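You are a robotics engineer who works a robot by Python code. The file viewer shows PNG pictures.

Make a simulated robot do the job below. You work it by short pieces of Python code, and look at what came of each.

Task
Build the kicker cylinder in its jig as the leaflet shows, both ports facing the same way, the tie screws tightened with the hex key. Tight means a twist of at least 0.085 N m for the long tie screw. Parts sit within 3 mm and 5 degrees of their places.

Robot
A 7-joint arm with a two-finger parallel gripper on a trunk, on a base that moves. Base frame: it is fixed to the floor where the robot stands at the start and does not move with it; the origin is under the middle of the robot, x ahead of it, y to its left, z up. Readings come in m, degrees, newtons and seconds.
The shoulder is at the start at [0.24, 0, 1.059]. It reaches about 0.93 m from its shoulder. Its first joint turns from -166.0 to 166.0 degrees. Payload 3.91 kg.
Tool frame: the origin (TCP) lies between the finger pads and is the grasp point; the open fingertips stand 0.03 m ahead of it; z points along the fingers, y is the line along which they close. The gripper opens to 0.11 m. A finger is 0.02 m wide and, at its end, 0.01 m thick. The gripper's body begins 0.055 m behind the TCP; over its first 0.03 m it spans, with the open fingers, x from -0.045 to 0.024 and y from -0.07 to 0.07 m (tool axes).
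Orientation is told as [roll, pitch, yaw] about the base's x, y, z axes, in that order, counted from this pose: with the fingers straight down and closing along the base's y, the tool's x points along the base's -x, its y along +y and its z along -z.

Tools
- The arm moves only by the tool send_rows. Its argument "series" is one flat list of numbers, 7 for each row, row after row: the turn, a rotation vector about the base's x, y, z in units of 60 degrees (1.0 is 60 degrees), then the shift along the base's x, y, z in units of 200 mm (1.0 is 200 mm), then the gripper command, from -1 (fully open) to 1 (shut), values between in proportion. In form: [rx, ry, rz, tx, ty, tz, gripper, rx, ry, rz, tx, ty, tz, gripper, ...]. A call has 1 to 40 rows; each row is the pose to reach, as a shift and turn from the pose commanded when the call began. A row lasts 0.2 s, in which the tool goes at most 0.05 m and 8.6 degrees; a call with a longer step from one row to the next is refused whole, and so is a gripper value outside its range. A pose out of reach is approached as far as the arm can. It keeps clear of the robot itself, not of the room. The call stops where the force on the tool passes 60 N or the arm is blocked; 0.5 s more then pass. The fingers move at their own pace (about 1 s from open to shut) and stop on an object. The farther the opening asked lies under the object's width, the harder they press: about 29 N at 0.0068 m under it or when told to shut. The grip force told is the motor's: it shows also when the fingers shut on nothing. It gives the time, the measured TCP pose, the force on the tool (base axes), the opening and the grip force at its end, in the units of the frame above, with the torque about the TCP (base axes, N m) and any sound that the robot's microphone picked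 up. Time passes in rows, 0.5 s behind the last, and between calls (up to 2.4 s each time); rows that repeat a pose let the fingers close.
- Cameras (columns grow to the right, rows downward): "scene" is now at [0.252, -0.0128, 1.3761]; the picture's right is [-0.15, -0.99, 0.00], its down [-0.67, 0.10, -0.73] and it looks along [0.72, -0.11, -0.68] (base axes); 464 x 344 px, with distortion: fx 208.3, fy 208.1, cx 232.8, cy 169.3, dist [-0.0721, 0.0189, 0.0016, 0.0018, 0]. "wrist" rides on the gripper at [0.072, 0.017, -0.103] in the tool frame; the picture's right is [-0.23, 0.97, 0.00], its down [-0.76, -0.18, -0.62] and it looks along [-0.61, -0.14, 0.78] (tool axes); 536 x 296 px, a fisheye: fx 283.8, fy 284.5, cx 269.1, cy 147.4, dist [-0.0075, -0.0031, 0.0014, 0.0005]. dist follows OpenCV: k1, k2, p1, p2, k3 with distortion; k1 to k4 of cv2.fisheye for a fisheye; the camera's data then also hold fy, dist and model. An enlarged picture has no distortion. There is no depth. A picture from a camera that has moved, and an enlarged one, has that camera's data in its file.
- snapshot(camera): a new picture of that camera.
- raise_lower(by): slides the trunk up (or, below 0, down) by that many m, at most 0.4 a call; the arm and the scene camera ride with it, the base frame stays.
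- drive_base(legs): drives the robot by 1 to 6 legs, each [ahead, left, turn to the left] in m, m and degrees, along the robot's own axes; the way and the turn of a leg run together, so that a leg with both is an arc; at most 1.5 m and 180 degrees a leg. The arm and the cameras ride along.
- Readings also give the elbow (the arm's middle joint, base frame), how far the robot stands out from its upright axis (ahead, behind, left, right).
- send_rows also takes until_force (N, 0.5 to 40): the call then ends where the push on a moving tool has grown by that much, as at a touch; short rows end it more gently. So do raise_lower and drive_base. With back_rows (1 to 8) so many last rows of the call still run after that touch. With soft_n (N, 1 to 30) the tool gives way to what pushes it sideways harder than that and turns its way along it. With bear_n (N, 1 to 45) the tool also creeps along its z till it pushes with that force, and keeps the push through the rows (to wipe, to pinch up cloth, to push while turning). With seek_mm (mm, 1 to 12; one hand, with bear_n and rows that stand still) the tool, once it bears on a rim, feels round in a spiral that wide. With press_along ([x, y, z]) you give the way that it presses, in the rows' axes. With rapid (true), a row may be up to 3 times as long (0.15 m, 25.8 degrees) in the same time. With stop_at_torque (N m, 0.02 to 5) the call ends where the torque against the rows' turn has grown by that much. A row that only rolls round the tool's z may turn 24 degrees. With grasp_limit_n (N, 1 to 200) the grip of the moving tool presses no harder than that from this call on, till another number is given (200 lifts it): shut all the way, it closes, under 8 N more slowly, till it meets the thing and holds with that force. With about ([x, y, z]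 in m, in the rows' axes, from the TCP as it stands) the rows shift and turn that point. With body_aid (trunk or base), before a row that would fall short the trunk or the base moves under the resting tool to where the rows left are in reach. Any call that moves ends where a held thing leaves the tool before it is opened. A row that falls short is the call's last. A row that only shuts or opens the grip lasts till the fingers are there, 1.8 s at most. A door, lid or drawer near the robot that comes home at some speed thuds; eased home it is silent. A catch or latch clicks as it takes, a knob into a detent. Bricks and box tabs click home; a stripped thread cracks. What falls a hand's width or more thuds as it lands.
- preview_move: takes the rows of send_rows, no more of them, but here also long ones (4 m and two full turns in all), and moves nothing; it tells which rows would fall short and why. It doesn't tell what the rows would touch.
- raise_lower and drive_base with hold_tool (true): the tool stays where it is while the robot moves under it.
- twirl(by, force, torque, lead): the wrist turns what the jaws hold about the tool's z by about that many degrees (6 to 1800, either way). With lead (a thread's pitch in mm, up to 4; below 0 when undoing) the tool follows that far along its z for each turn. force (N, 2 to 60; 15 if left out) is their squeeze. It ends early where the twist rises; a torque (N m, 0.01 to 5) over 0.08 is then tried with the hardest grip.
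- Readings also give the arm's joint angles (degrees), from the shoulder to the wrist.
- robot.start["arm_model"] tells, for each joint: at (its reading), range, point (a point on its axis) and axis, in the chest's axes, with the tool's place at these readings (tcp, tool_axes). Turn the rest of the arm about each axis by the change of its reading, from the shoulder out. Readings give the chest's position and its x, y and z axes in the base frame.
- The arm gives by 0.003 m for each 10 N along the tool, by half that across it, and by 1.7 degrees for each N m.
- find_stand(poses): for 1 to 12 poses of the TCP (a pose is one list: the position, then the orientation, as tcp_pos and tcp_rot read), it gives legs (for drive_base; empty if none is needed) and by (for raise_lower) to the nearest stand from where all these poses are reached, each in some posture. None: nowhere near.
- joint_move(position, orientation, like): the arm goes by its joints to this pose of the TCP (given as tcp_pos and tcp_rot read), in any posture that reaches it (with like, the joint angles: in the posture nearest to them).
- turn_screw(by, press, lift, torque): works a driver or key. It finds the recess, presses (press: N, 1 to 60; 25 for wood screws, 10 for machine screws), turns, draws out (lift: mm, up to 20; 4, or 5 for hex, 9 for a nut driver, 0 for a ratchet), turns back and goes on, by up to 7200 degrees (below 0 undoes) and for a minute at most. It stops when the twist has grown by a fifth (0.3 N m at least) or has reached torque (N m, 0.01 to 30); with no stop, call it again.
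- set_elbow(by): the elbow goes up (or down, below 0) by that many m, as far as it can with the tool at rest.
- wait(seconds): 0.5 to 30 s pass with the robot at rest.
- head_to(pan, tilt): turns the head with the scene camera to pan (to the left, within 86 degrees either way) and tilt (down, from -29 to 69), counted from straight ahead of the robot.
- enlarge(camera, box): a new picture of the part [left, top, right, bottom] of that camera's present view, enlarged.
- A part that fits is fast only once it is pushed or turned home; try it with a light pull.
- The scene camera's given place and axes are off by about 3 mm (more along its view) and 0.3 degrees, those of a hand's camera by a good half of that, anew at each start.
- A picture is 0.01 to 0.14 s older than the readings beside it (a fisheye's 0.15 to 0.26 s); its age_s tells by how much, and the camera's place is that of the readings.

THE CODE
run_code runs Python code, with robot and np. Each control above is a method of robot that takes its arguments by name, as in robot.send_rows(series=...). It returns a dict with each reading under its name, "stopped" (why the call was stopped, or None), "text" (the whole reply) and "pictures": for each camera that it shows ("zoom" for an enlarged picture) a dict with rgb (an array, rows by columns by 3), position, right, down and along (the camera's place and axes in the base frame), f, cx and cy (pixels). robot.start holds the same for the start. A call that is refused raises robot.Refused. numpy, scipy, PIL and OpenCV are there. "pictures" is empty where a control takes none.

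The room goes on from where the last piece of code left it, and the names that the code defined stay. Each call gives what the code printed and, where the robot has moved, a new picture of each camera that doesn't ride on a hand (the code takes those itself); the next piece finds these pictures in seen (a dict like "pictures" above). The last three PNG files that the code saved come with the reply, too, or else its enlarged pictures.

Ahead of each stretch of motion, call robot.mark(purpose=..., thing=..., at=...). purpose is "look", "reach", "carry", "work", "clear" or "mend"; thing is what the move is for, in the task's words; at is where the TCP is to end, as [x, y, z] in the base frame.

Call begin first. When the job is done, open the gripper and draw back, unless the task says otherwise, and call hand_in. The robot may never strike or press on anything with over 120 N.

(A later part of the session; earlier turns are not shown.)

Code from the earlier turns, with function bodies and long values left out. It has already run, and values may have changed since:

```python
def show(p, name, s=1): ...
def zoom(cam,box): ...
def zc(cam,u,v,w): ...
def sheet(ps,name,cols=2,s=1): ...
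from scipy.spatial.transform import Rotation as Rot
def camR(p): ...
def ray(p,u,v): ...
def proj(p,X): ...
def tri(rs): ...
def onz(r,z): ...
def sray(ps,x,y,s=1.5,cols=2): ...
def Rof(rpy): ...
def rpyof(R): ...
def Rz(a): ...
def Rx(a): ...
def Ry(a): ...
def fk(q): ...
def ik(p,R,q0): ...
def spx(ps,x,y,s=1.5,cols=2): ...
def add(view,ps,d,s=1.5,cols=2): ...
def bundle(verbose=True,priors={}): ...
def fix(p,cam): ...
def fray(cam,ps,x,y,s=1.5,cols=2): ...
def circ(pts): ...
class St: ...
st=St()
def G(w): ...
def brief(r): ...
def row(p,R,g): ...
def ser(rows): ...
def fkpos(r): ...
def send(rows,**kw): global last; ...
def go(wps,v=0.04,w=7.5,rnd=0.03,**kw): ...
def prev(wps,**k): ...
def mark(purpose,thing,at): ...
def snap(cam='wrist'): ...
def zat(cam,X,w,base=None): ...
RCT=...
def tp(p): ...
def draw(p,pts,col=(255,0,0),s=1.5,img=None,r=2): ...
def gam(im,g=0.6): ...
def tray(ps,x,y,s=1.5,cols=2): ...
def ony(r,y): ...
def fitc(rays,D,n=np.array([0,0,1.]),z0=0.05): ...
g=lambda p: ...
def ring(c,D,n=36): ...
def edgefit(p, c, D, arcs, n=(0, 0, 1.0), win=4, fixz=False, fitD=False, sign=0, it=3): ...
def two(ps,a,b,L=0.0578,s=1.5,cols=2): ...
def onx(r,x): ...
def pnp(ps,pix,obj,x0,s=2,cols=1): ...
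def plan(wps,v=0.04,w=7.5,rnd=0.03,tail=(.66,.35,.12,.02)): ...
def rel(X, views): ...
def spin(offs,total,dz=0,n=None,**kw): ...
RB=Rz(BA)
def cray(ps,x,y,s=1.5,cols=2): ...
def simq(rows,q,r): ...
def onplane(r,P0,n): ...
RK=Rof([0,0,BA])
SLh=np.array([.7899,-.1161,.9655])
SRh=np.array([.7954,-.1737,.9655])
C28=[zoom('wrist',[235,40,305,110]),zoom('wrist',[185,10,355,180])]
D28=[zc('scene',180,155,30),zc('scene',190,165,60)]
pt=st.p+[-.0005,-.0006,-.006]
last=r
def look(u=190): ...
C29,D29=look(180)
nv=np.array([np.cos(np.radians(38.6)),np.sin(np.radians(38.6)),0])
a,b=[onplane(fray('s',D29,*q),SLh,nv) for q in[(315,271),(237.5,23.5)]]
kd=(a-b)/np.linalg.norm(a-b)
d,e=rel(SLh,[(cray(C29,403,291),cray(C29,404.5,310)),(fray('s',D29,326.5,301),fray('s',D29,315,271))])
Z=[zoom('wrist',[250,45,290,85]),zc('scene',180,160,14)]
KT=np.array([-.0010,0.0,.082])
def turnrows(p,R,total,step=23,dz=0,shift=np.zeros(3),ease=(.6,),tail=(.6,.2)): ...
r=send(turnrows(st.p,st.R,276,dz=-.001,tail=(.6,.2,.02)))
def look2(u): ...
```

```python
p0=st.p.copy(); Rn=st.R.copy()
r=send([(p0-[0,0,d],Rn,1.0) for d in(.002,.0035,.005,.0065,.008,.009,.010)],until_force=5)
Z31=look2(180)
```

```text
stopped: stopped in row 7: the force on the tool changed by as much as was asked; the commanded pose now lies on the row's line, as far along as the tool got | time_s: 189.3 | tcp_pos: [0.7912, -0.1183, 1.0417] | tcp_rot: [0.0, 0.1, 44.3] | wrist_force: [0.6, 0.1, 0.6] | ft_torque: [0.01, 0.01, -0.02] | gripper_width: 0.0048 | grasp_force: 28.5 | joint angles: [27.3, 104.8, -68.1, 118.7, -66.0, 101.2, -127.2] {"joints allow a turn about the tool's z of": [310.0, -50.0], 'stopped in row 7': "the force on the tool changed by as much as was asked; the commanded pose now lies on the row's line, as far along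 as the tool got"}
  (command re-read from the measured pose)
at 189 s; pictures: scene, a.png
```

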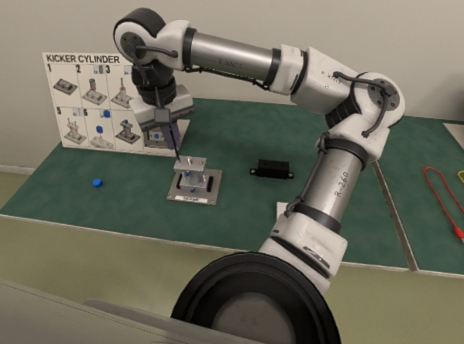

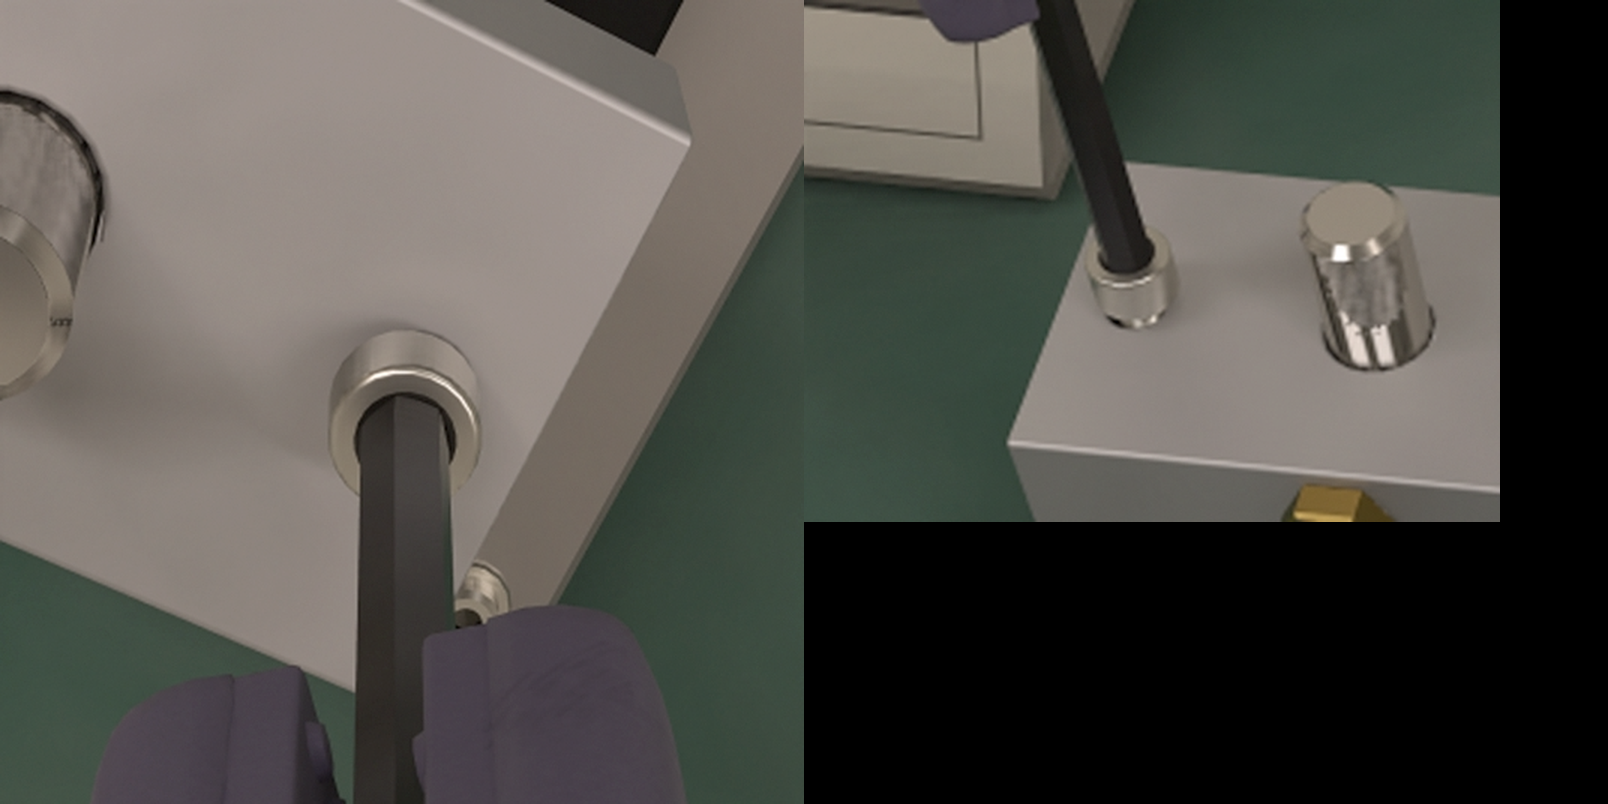

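```python
def headgap(Z,head,corner,side,cornerside=1):
    # head top over the cap, from the scene picture, with a front corner of the cap as reference
    Cn=np.array([.7924,-.1439,.9548])+RB@[-.02175,cornerside*.03775,0]; A=np.array([.7924,-.1439,.9548])+RB@[0,side*.0289,0]
    o,d=fray('s',Z,*corner); _,d2=fray('s',Z,*head); t=(Cn-o)/np.linalg.norm(Cn-o); d2=Rot.from_rotvec(np.cross(d,t)).apply(d2)
    X,e=tri([(o,d2),(A,np.array([0,0,1.]))]); return round(1000*(X[2]-.9548)-6,2),e
print('gap',headgap([Z31[1]],(1128-804,255),(1008-804,442),1), 'before',headgap(D28,(916.5,199),(856,303),1),'right',headgap(D28,(1174.5,226),(1197,334),-1,-1))
st.p=np.array([p0[0],p0[1],p0[2]-.0076]); PA=st.p.copy(); RA=st.R.copy()
def stroke(total=303,press=.0006,step=23,tq=.15):
    rows=turnrows(st.p-[0,0,press],st.R,-total,step=step,dz=-total/360*.001)
    return send(rows,stop_at_torque=tq)
def windback(total=303,lift=.0075):
    p=st.p+[0,0,lift]
    return send([(st.p+[0,0,lift*.6],st.R,1.0),(p,st.R,1.0)]+turnrows(p,st.R,total,ease=(.15,.7),tail=(.6,.2,.02)))
r=stroke(); Za=look2(180)
if not r['stopped']: r=windback()
Zb=look2(180); sheet([gam(p['rgb'],.8) for p in Za+Zb],'a.png',2,1.5)
```

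```text
gap (np.float64(2.52), [0.31, 0.31]) before (np.float64(4.72), [0.32, 0.32]) right (np.float64(3.23), [0.1, 0.1])
stopped: None | time_s: 192.7 | tcp_pos: [0.7906, -0.1171, 1.0402] | tcp_rot: [-0.1, 0.2, 101.1] | wrist_force: [0.2, 1.4, 3.0] | ft_torque: [0.1, -0.05, -0.02] | gripper_width: 0.0048 | grasp_force: 29.0 | joint angles: [31.2, 115.5, -73.6, 118.8, -60.1, 91.1, 170.9] {"joints allow a turn about the tool's z of": [0.0, -350.0]}
  meas-cmd mm [ 0.4 -0.3 -0.4] fk-cmd [ 0.4 -0.8 -0.6]
stopped: None | time_s: 196.9 | tcp_pos: [0.7894, -0.1168, 1.0476] | tcp_rot: [0.2, 0.4, 44.6] | wrist_force: [0.0, -0.1, 0.9] | ft_torque: [0.01, 0.01, 0.0] | gripper_width: 0.0048 | grasp_force: 28.8 | joint angles: [27.7, 106.6, -68.3, 118.0, -64.4, 100.5, -128.2] {"joints allow a turn about the tool's z of": [310.0, -50.0]}
  meas-cmd mm [-0.5 -0.2 -0.5] fk-cmd [ 0.  -1.4 -1.1]
at 197 s; pictures: scene, a.png
```

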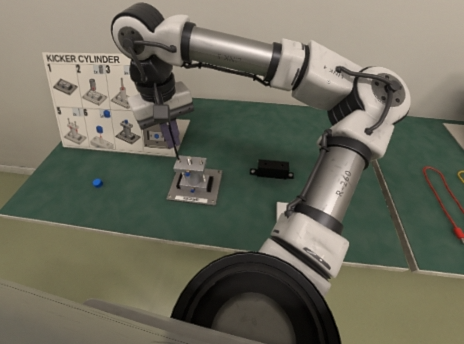

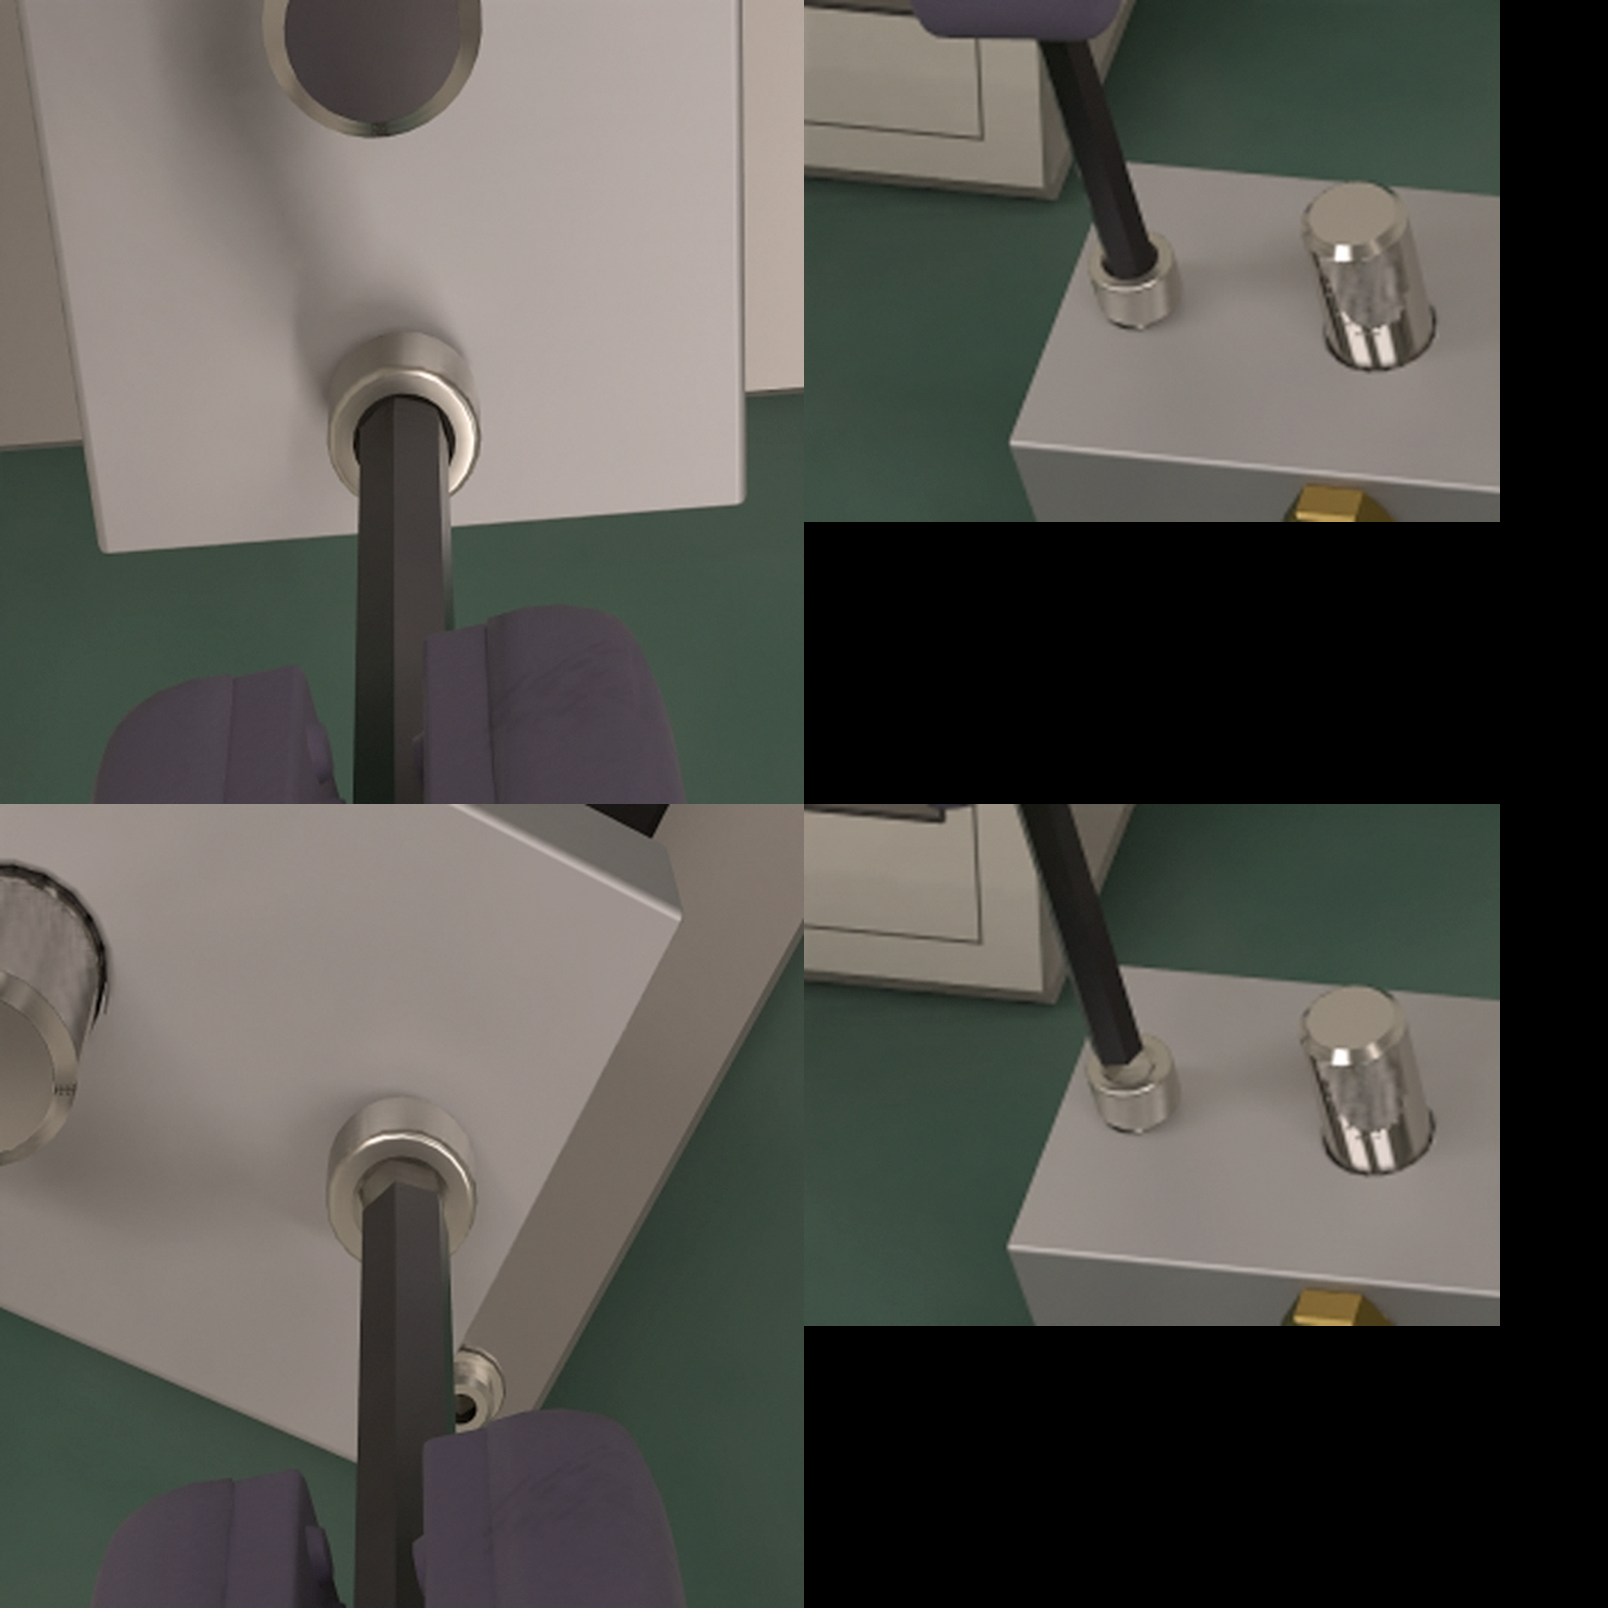

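```python
print('gap',headgap([Zb[1]],(1131-804,1065-804),(1008-804,1246-804),1))
def enter(depth=.0069):
    p=st.p.copy(); Rn=st.R.copy()
    r=send([(p-[0,0,d],Rn,1.0) for d in np.array([.3,.55,.8,1.])*depth],until_force=5)
    if r['stopped']: st.p=np.array([p[0],p[1],r['tcp_pos'][2]+.0004])
    return r
r=enter()
assert not r['stopped'] and r['wrist_force'][2]<4
r=stroke(step=20); Za=look2(180)
if not r['stopped']: r=windback()
Zb=look2(180); sheet([gam(p['rgb'],.8) for p in Za+Zb],'a.png',2,1.5)
```

```text
gap (np.float64(1.42), [0.38, 0.38])
stopped: None | time_s: 198.1 | tcp_pos: [0.7912, -0.1175, 1.0401] | tcp_rot: [0.1, 0.4, 44.4] | wrist_force: [0.3, 0.1, 0.8] | ft_torque: [-0.03, 0.02, -0.01] | gripper_width: 0.0048 | grasp_force: 29.1 | joint angles: [27.7, 106.1, -69.0, 118.6, -65.2, 100.0, -128.1] {"joints allow a turn about the tool's z of": [310.0, -50.0]}
  meas-cmd mm [ 1.3 -0.9 -1.1] fk-cmd [ 0.3 -1.  -1.3]
stopped: None | time_s: 201.8 | tcp_pos: [0.7904, -0.117, 1.0386] | tcp_rot: [-0.1, 0.5, 101.9] | wrist_force: [2.0, 0.9, 0.7] | ft_torque: [0.09, -0.08, 0.0] | gripper_width: 0.0048 | grasp_force: 29.0 | joint angles: [30.7, 114.2, -73.1, 119.0, -61.1, 92.3, 171.1] {"joints allow a turn about the tool's z of": [0.0, -350.0]}
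  meas-cmd mm [ 0.2 -0.2 -1.1] fk-cmd [ 0.2 -1.2 -1.2]
stopped: None | time_s: 205.7 | tcp_pos: [0.7902, -0.1188, 1.045] | tcp_rot: [0.1, 0.3, 44.4] | wrist_force: [-0.6, 0.3, 0.2] | ft_torque: [0.05, -0.04, -0.02] | gripper_width: 0.0048 | grasp_force: 28.9 | joint angles: [27.6, 105.6, -67.9, 118.3, -65.1, 101.1, -127.7] {"joints allow a turn about the tool's z of": [310.0, -50.0]}
  meas-cmd mm [ 0.3 -2.2 -2.2] fk-cmd [ 0.6 -2.3 -1.8]
at 206 s; pictures: scene, a.png
```

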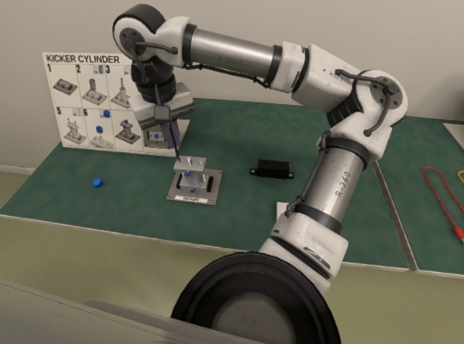

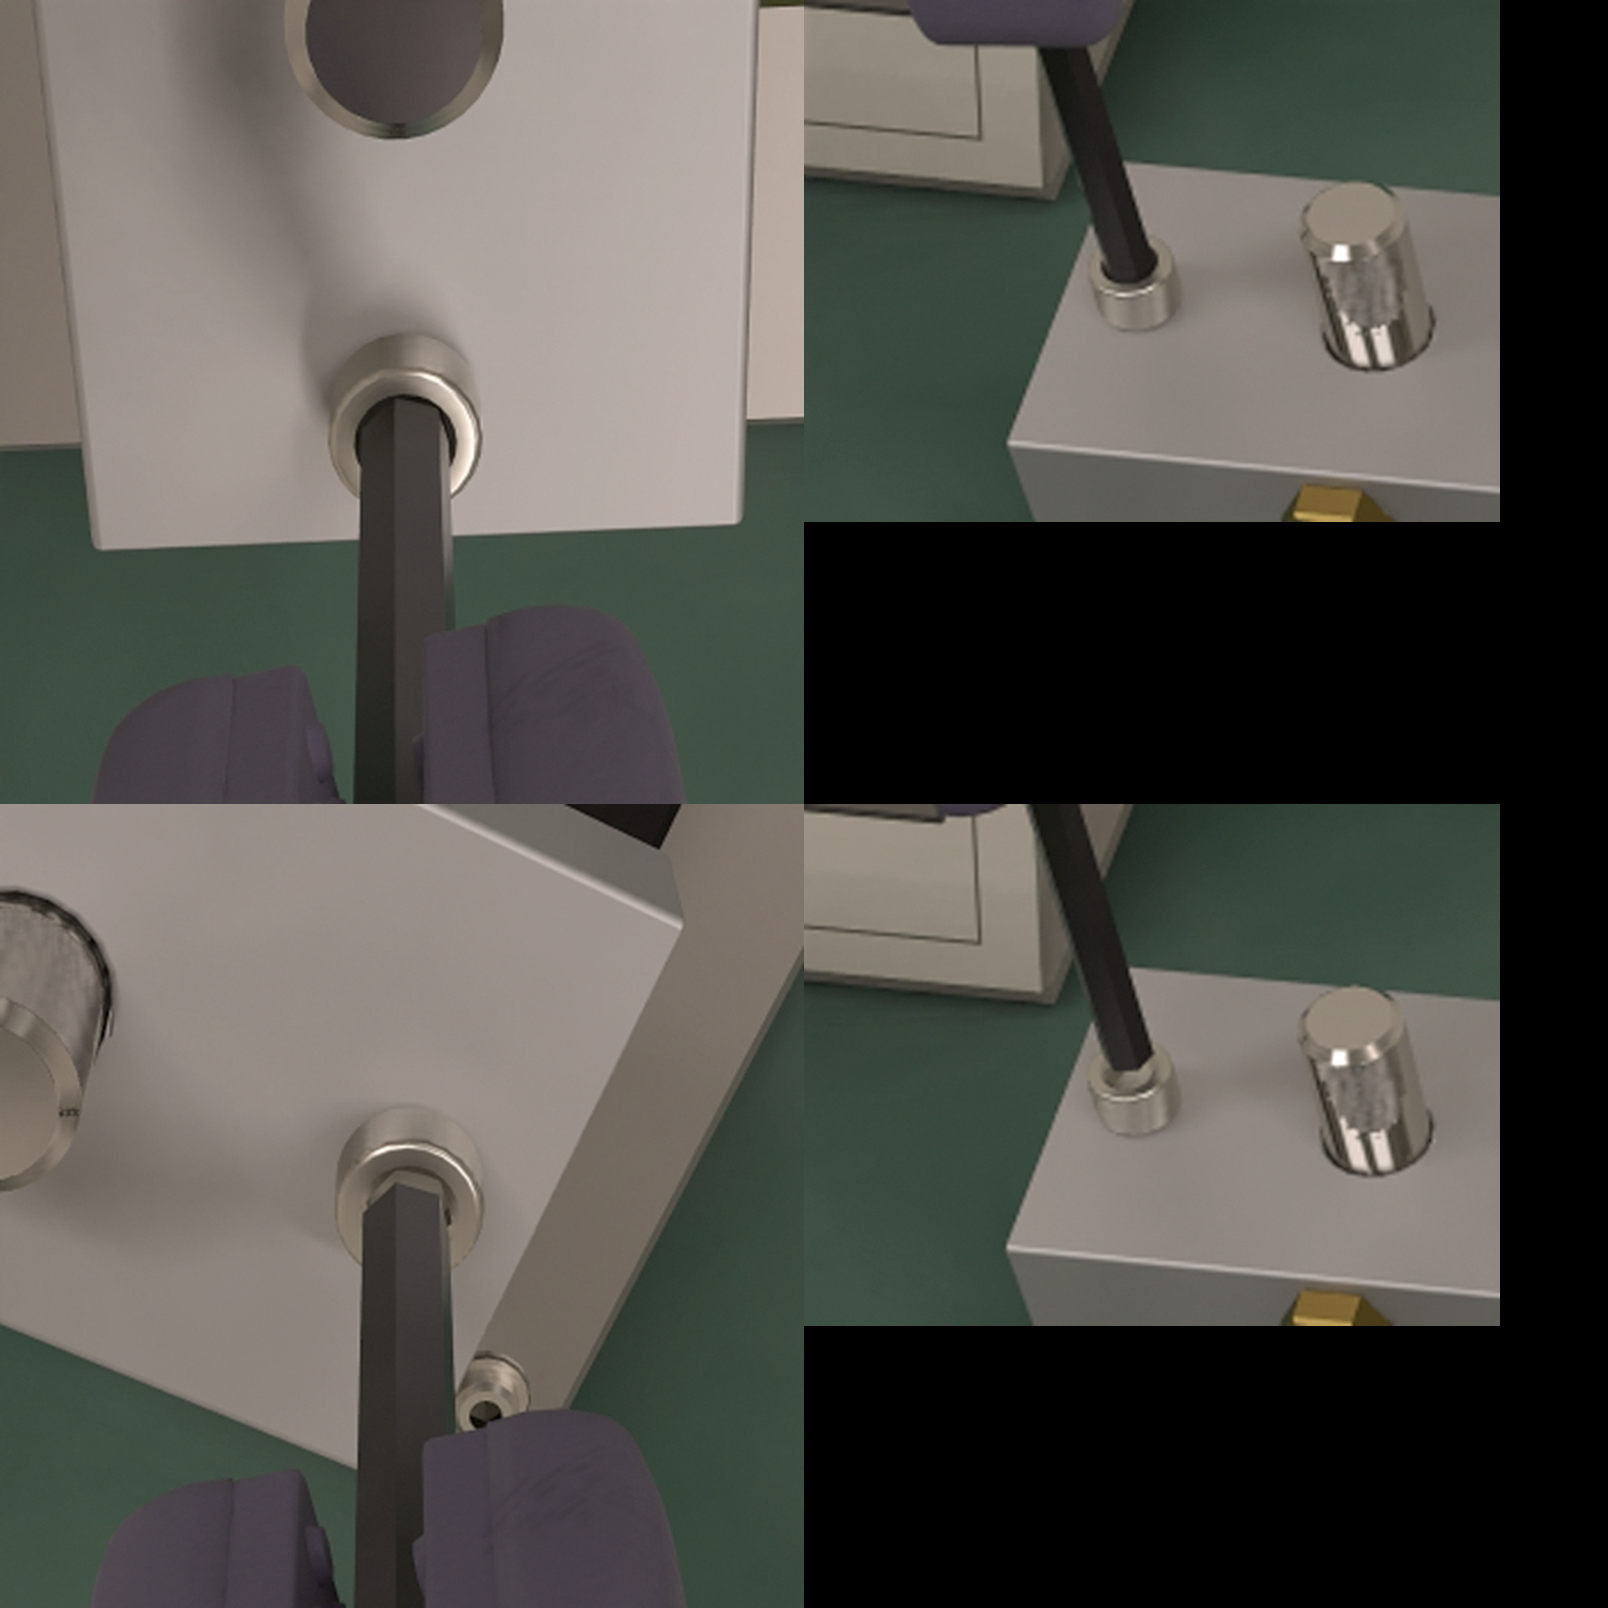

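```python
def tipoff(Z,headw,heads,tips,X):
    d,e=rel(X,[(cray([Z[0]],*headw,cols=1),cray([Z[0]],405,415,cols=1)),(fray('s',[Z[1]],*heads,cols=1),fray('s',[Z[1]],*tips,cols=1))]); print('tip-head mm',np.round(1000*d,2),e); return d
def wristoff(Z,headw,h):
    a=onz(tray([Z[0]],*headw,cols=1),.082+h); b=onz(tray([Z[0]],405,415,cols=1),.082); d=st.R@(b-a); print('wrist: tip-head mm',np.round(1000*d,2)); return d
print('gap',headgap([Zb[1]],(1131-804,1070-804),(1006-804,1247-804),1))
d=tipoff(Zb,(409,408),(327,266),(325,253),SLh); d2=wristoff(Zb,(409,408),.0024)
corr=-np.r_[d2[:2],0]
def enter(depth=.0069,corr=np.zeros(3)):
    p=st.p+corr; Rn=st.R.copy()
    r=send([(p-[0,0,d],Rn,1.0) for d in np.array([.2,.5,.78,1.])*depth],until_force=5)
    if r['stopped']: st.p=np.array([p[0],p[1],r['tcp_pos'][2]+.0004])
    return r
assert np.linalg.norm(corr)<.001
r=enter(corr=corr*.7); Zc=look2(180)
assert not r['stopped'] and r['wrist_force'][2]<5
PA=st.p.copy(); RA=st.R.copy()
r=stroke(total=300,step=8,tq=.15); Za=look2(180); print(r['text'])
sheet([gam(p['rgb'],.8) for p in Zc+Za],'a.png',2,1.5)
```

```text
gap (np.float64(0.66), [0.41, 0.41])
tip-head mm [-0.47 -0.59  2.94] [0.01, 0.01]
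wrist: tip-head mm [-0.27 -0.48  2.4 ]
stopped: None | time_s: 207.0 | tcp_pos: [0.7904, -0.1174, 1.0388] | tcp_rot: [-0.2, 0.4, 44.6] | wrist_force: [1.4, -2.0, 1.1] | ft_torque: [-0.16, -0.1, 0.01] | gripper_width: 0.0048 | grasp_force: 29.1 | joint angles: [27.2, 105.4, -68.8, 118.6, -65.8, 100.8, -127.6] {"joints allow a turn about the tool's z of": [310.0, -50.0]}
  meas-cmd mm [ 0.3 -1.1 -1.5] fk-cmd [ 0.2 -1.  -1.3]
stopped: None | time_s: 215.3 | tcp_pos: [0.7904, -0.1172, 1.0379] | tcp_rot: [-0.2, 0.6, 104.4] | wrist_force: [1.6, -0.9, 2.3] | ft_torque: [-0.09, -0.11, 0.0] | gripper_width: 0.0048 | grasp_force: 29.2 | joint angles: [31.0, 115.8, -74.0, 118.9, -60.2, 91.0, 167.8] {"joints allow a turn about the tool's z of": [10.0, -350.0]}
  meas-cmd mm [ 0.  -0.7 -1. ] fk-cmd [-0.1 -1.2 -0.7]
time_s: 215.3
tcp_pos: [0.7904, -0.1172, 1.0379]
tcp_rot: [-0.2, 0.6, 104.4]
wrist_force: [1.6, -0.9, 2.3]
ft_torque: [-0.09, -0.11, 0.0]
gripper_width: 0.0048
grasp_force: 29.2
joint angles: [31.0, 115.8, -74.0, 118.9, -60.2, 91.0, 167.8]
elbow: [0.7703, -0.4751, 1.2223]
joints allow a turn about the tool's z of: [10.0, -350.0]
trunk travel left (down, up): [-0.573, 0.11]
robot x, y, heading: [0.2427, -0.3417, 0.6]
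stands out: [0.62, 0.34, 0.34, 0.34]
chest position: [0.3795, -0.3439, 1.0574]
chest axes: [[1.0, 0.0083, 0.0003], [-0.0083, 1.0, 0.0001], [-0.0003, -0.0001, 1.0]]
head pan, tilt: [12.0, 52.0]
at 215 s; pictures: scene, a.png
```

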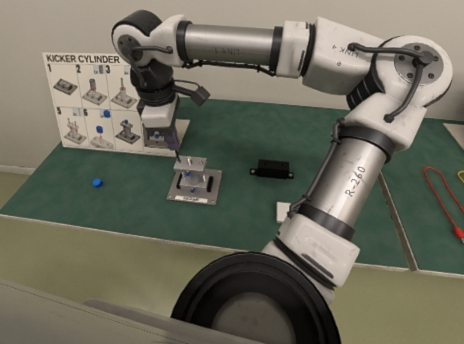

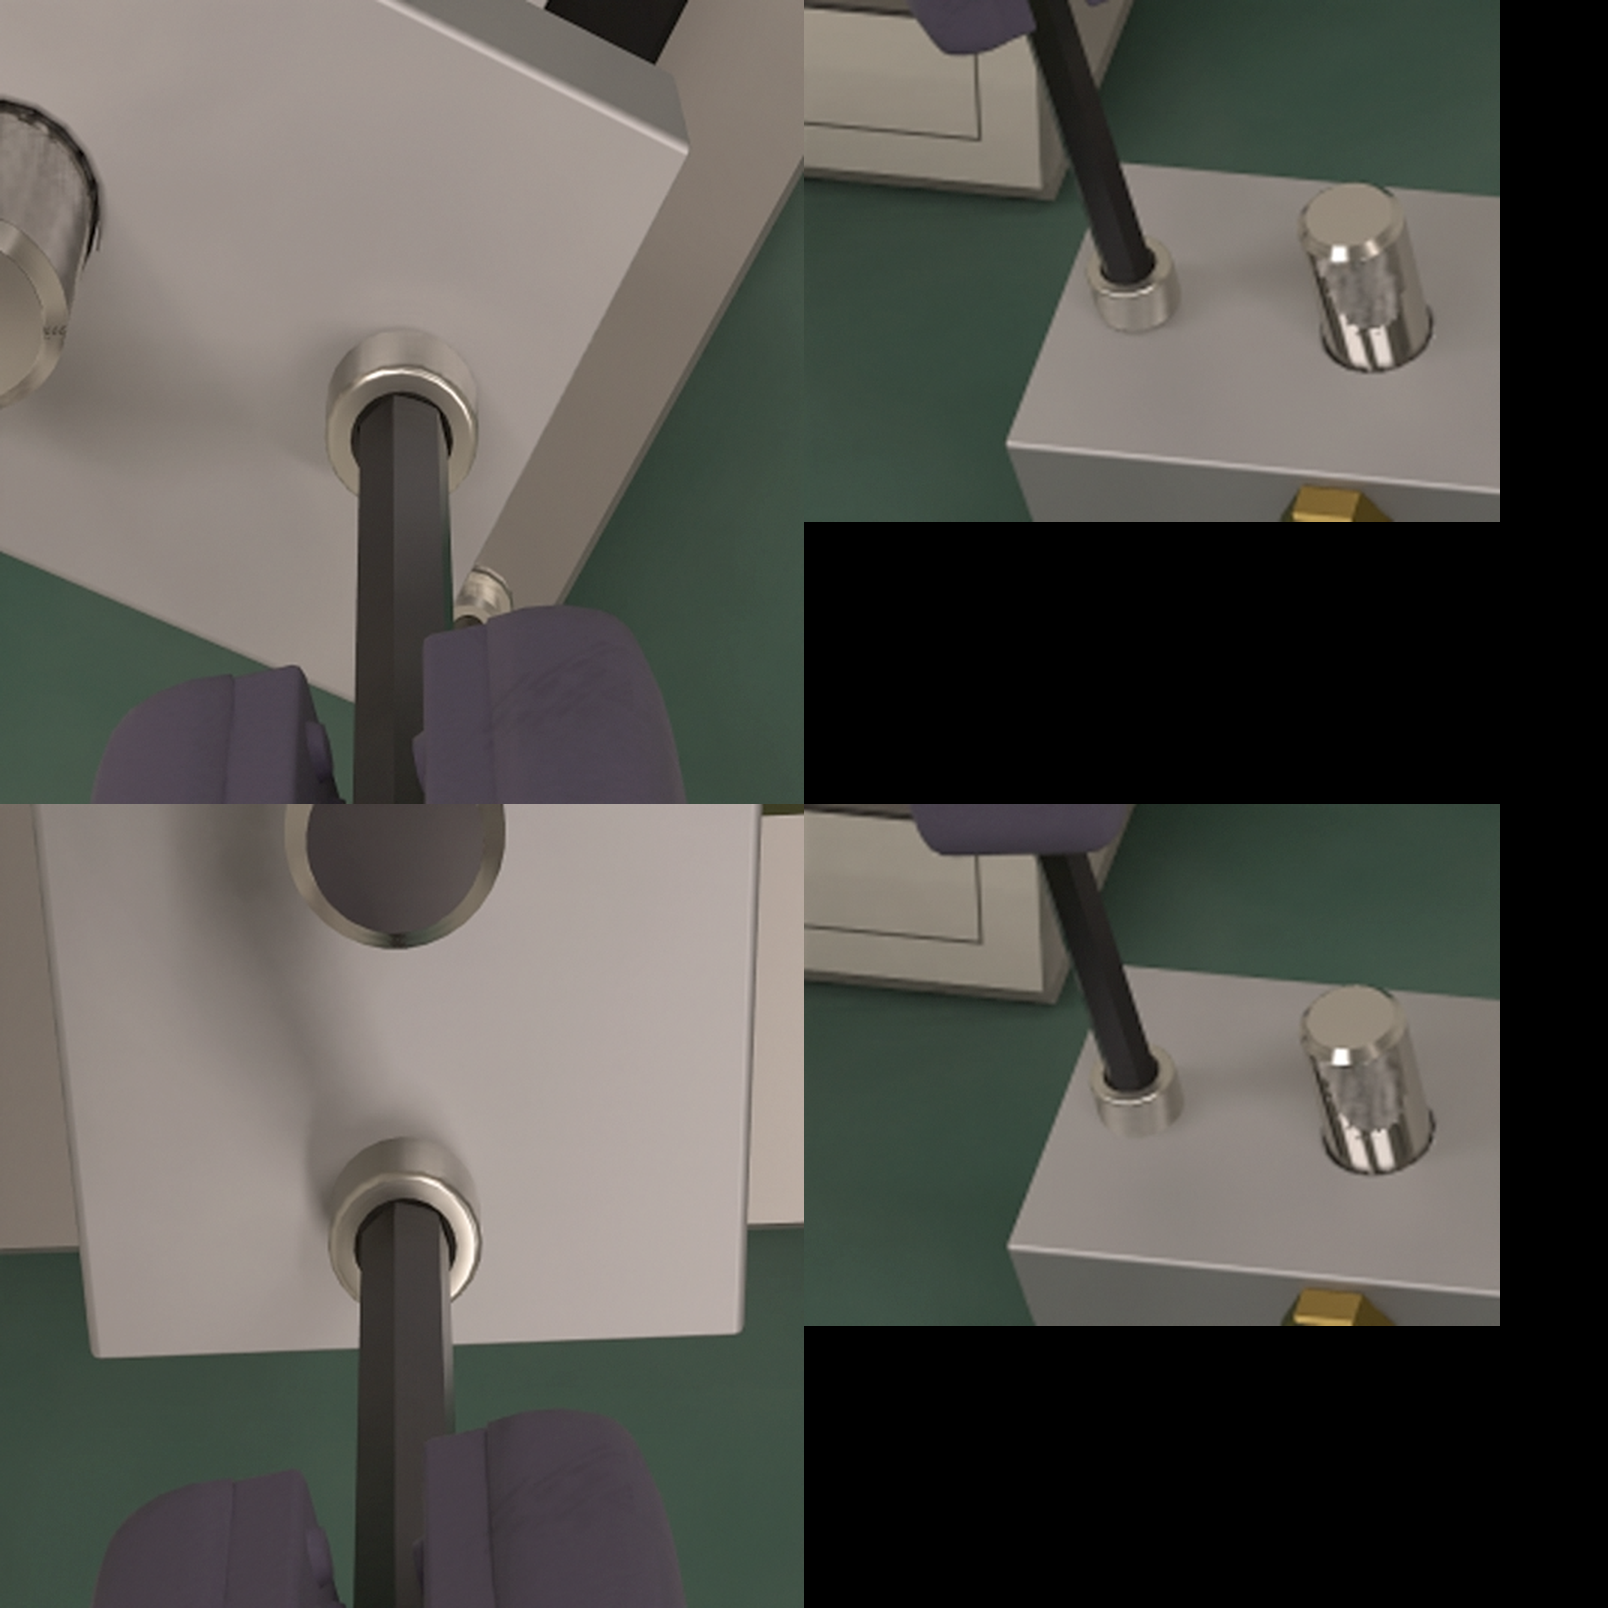

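```python
st_keep=st.p.copy()
r=windback(total=301.5)
Zb=look2(180)
```

```text
stopped: None | time_s: 219.5 | tcp_pos: [0.7906, -0.1171, 1.0447] | tcp_rot: [0.2, 0.2, 46.1] | wrist_force: [-0.6, -0.6, -0.7] | ft_torque: [-0.02, 0.01, -0.01] | gripper_width: 0.0048 | grasp_force: 28.5 | joint angles: [28.1, 107.1, -68.8, 118.3, -64.3, 99.5, -130.0] {"joints allow a turn about the tool's z of": [310.0, -40.0]}
  meas-cmd mm [ 0.5 -0.8 -1.7] fk-cmd [-0.  -1.6 -1.5]
at 219 s; pictures: scene, a.png
```

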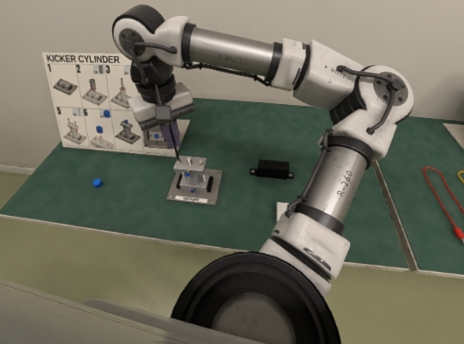

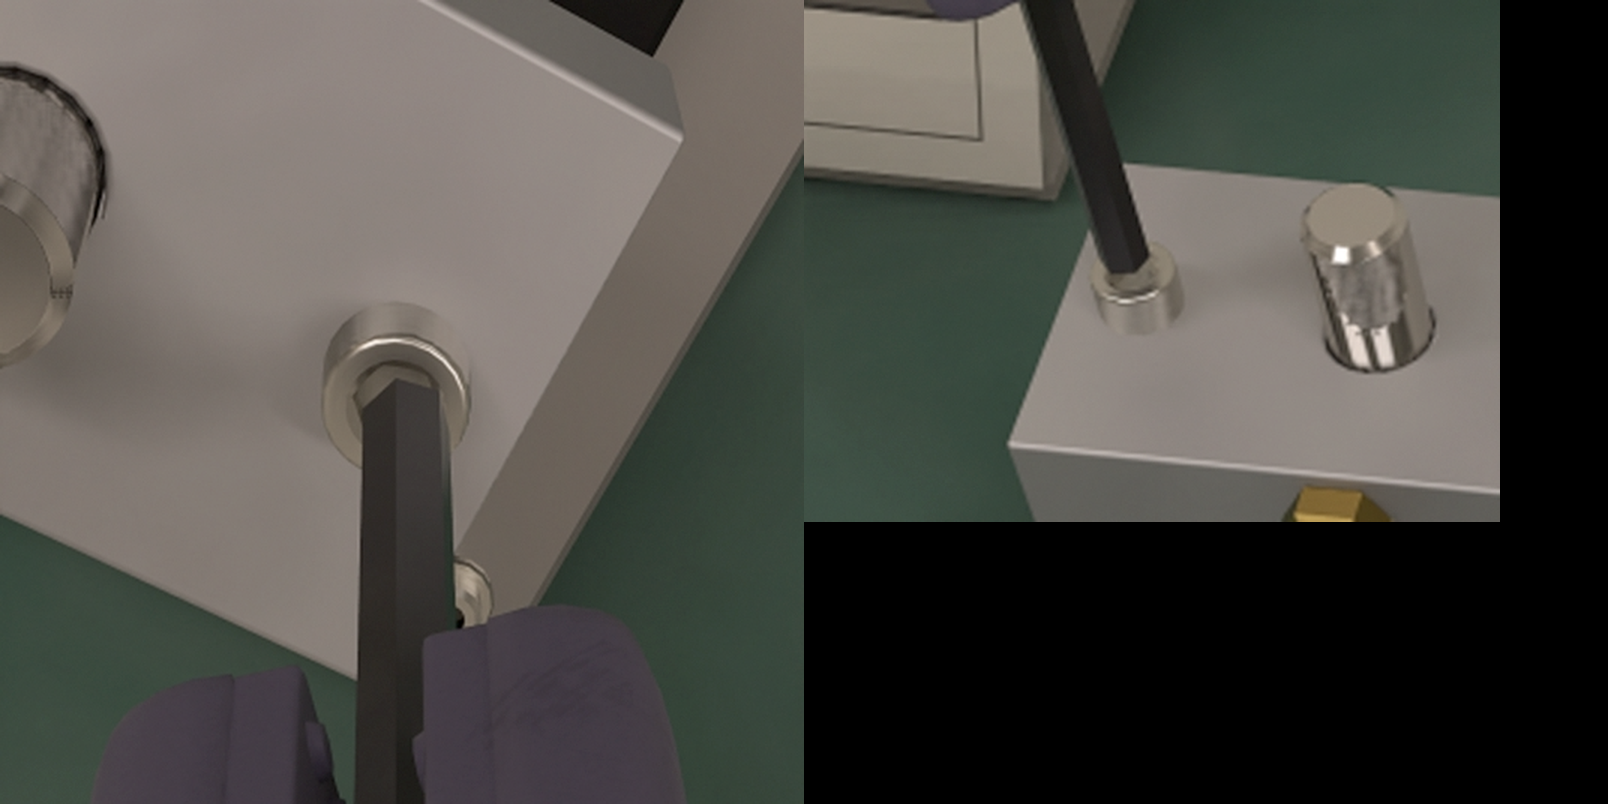

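```python
print('gap',headgap([Zb[1]],(1135-804,273),(1008-804,444),1))
d=tipoff(Zb,(396,406),(331,273),(321,258),SLh); d2=wristoff(Zb,(396,406),.0026)
corr=-np.r_[(d[:2]+d2[:2])/2,0]; assert np.linalg.norm(corr)<.0012
r=enter(depth=.0066,corr=corr); Zc=look2(180)
assert not r['stopped'] and r['wrist_force'][2]<5
PA=st.p.copy(); RA=st.R.copy()
ROWS=turnrows(st.p-[0,0,.0008],st.R,-150,step=4,dz=-.0002)
r=send(ROWS,stop_at_torque=.15); Za=look2(180)
sheet([gam(p['rgb'],.8) for p in Zc+Za],'a.png',2,1.5)
```

```text
gap (np.float64(-0.4), [0.42, 0.42])
tip-head mm [-1.09 -0.05  3.84] [0.01, 0.01]
wrist: tip-head mm [-0.68  0.26  2.6 ]
stopped: None | time_s: 220.6 | tcp_pos: [0.791, -0.1176, 1.0383] | tcp_rot: [0.2, 0.8, 46.1] | wrist_force: [-1.8, -0.5, 0.6] | ft_torque: [-0.06, 0.16, -0.01] | gripper_width: 0.0048 | grasp_force: 29.5 | joint angles: [27.9, 106.7, -69.7, 118.3, -64.8, 99.3, -130.1] {"joints allow a turn about the tool's z of": [310.0, -40.0]}
  meas-cmd mm [-0.  -1.2 -1.5] fk-cmd [ 0.6 -1.1 -1. ]
stopped: None | time_s: 228.8 | tcp_pos: [0.7916, -0.1167, 1.0375] | tcp_rot: [-0.3, 0.2, -103.6] | wrist_force: [-2.4, -1.0, 0.1] | ft_torque: [-0.1, 0.21, 0.01] | gripper_width: 0.0048 | grasp_force: 28.2 | joint angles: [30.3, 112.1, -72.3, 118.8, -62.1, 93.5, 17.0] {"joints allow a turn about the tool's z of": [160.0, -190.0]}
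  meas-cmd mm [ 0.1 -0.7 -1.3] fk-cmd [ 0.1 -1.3 -0.8]
at 229 s; pictures: scene, a.png
```

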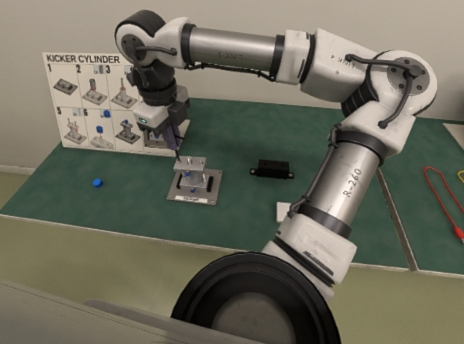

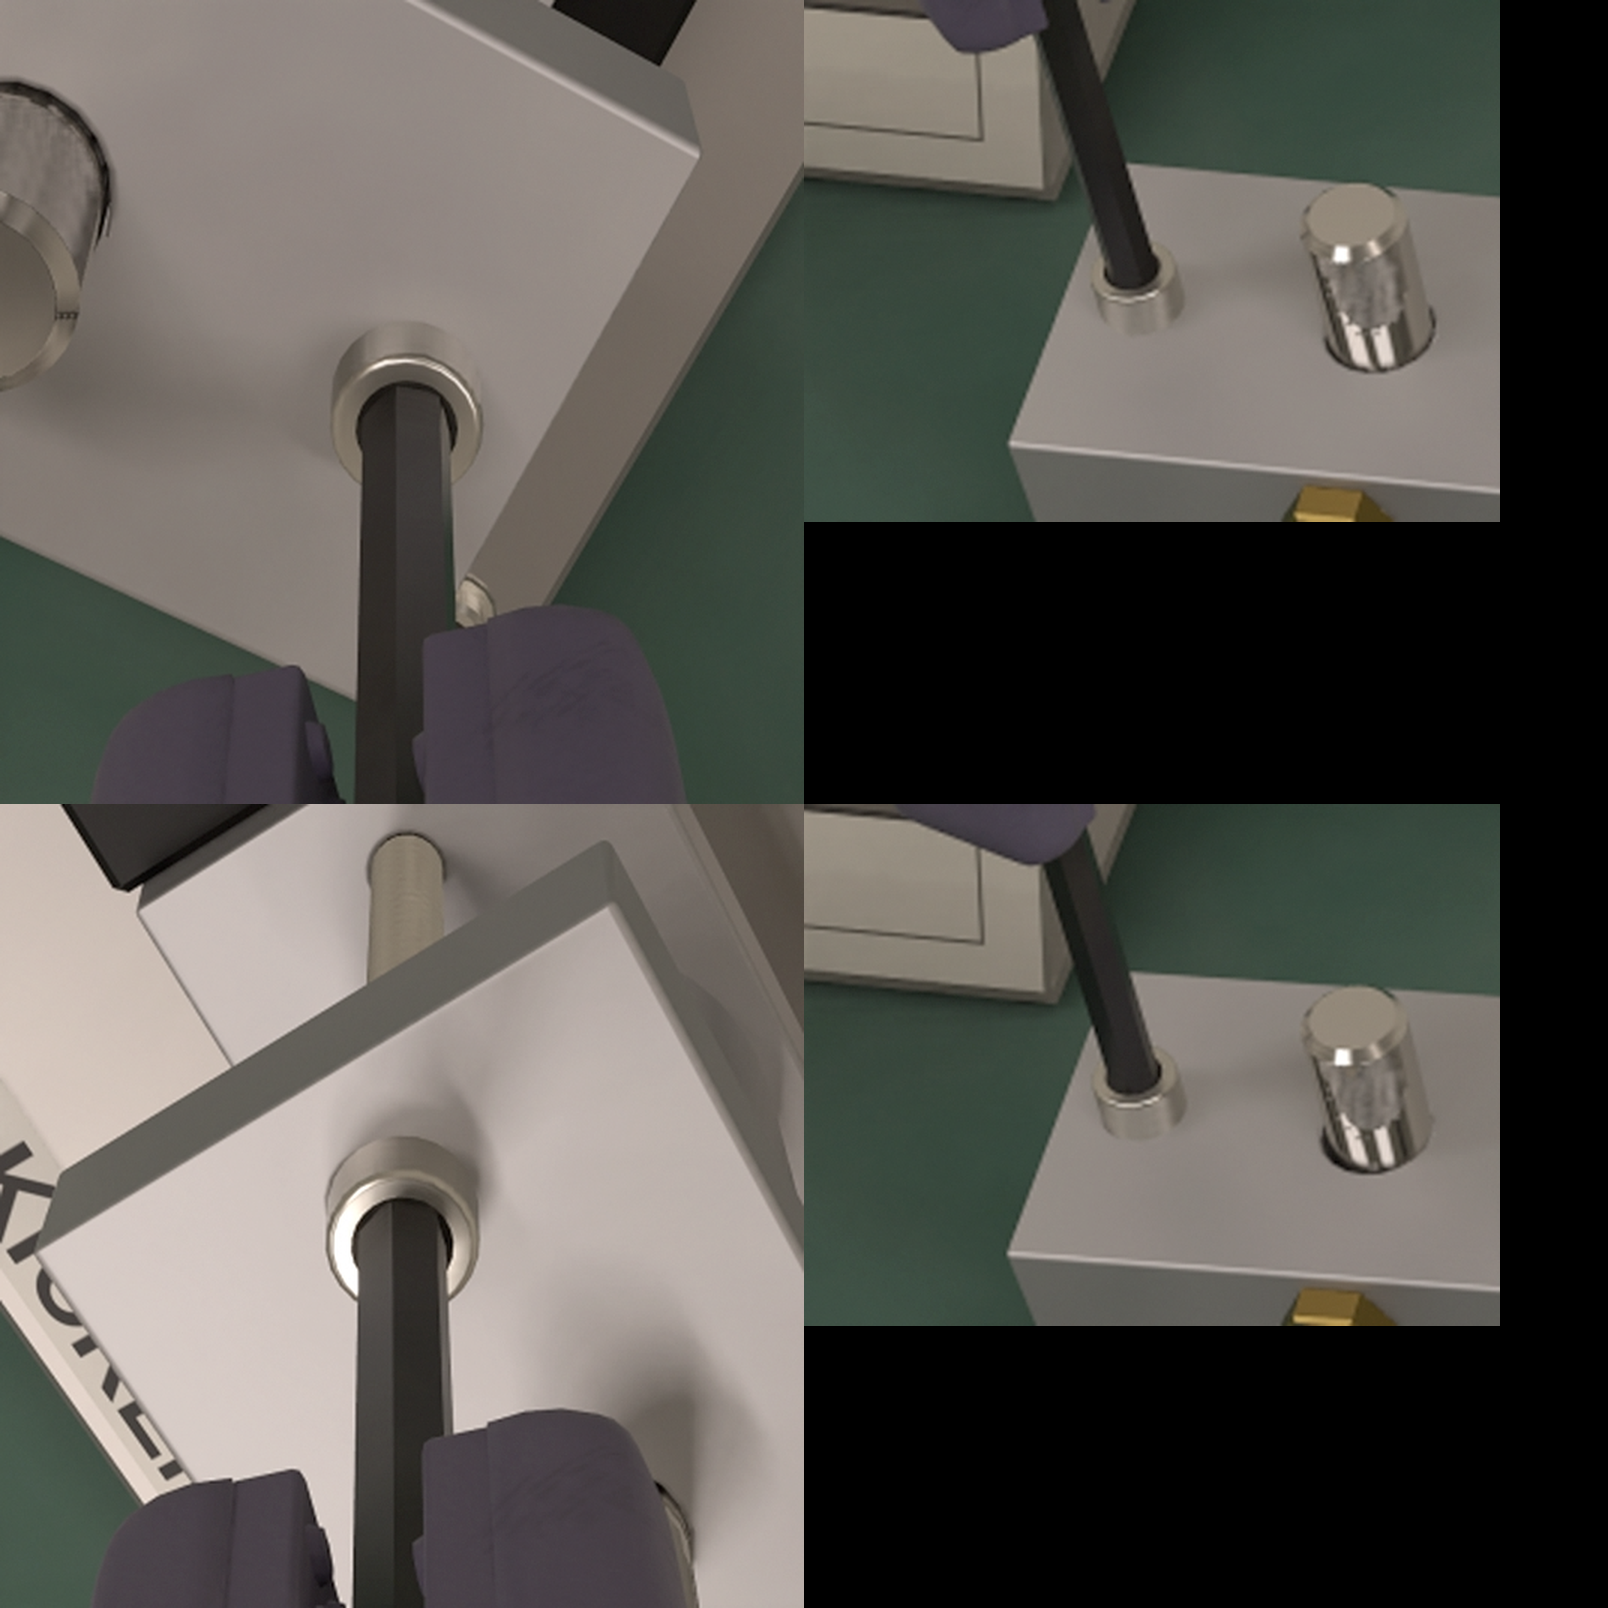

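```python
D33=[zc('scene',190,165,60)]
sheet([gam(D29[1]['rgb'],.8),gam(D33[0]['rgb'],.8)],'a.png',2,2)
```

```text
at 229 s; pictures: a.png
```

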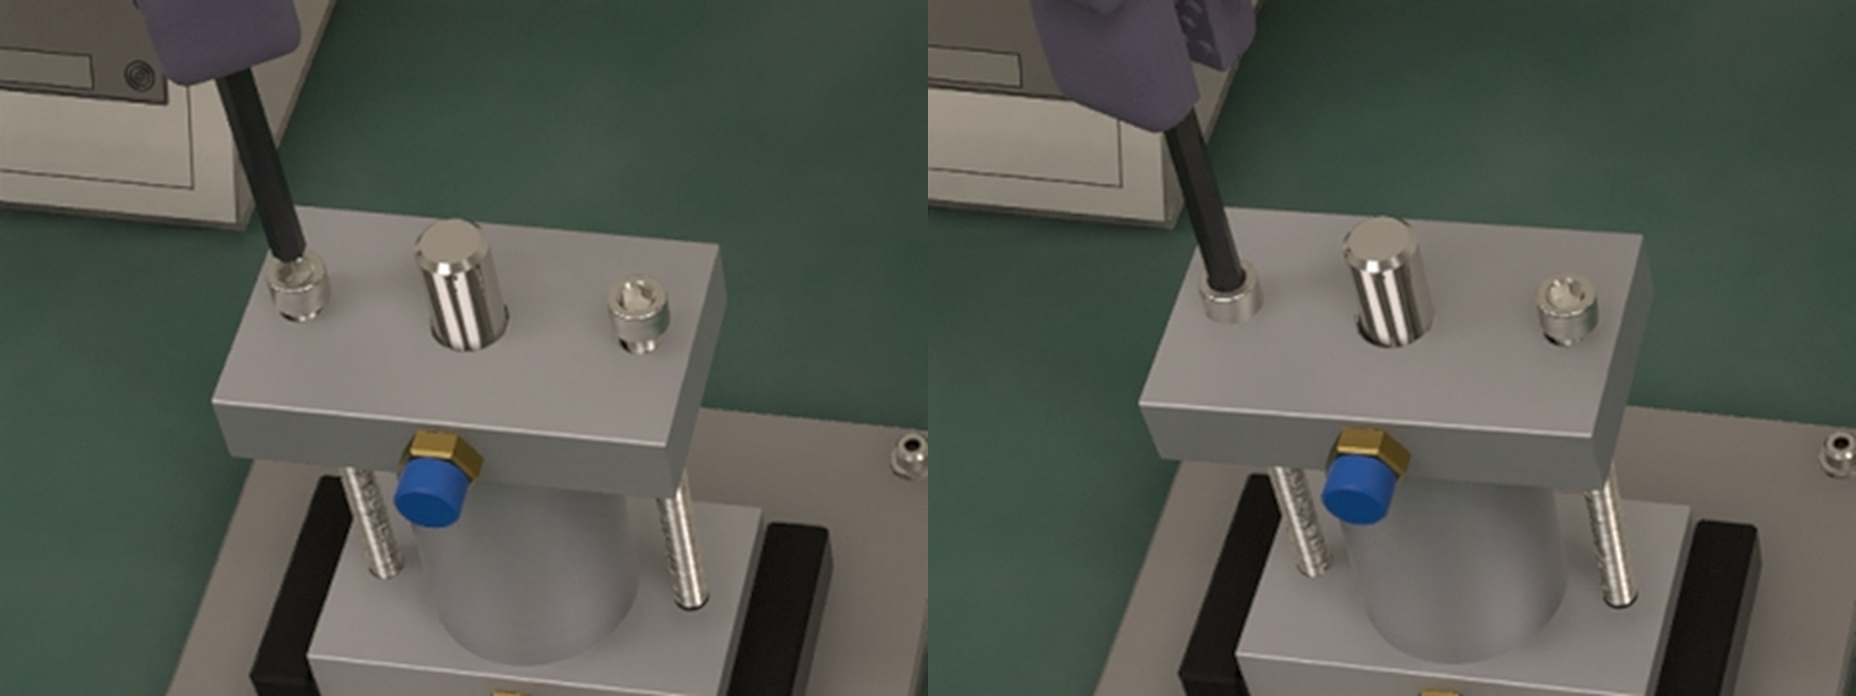

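```python
mark('mend','left tie screw with the hex key',st.p)
r=send(turnrows(st.p,st.R,160,step=20,dz=.0004,shift=np.array([-.0005,-.0001,0]),tail=(.6,.2,.02)))
D34=[zc('scene',190,165,60)]; C34=[zoom('wrist',[120,10,320,210])]
sheet([gam(D29[1]['rgb'],.8),gam(D34[0]['rgb'],.8)],'a.png',2,2)
W34=snap(); C34=[zat('wrist',SRh-[0,0,.001],70,W34)]; sheet([gam(C34[0]['rgb'],1),C28[1]['rgb']],'b.png',2,1.5)
```

```text
stopped: None | time_s: 231.2 | tcp_pos: [0.7906, -0.1174, 1.039] | tcp_rot: [0.2, 0.3, 56.1] | wrist_force: [-0.7, 1.0, -0.8] | ft_torque: [0.1, 0.08, -0.01] | gripper_width: 0.0048 | grasp_force: 28.9 | joint angles: [26.8, 103.2, -67.6, 118.8, -66.9, 102.5, -138.4] {"joints allow a turn about the tool's z of": [320.0, -30.0]}
  meas-cmd mm [ 0.1 -0.9 -0.2] fk-cmd [ 0.2 -1.6 -0.7]
at 231 s; pictures: scene, a.png, b.png
```

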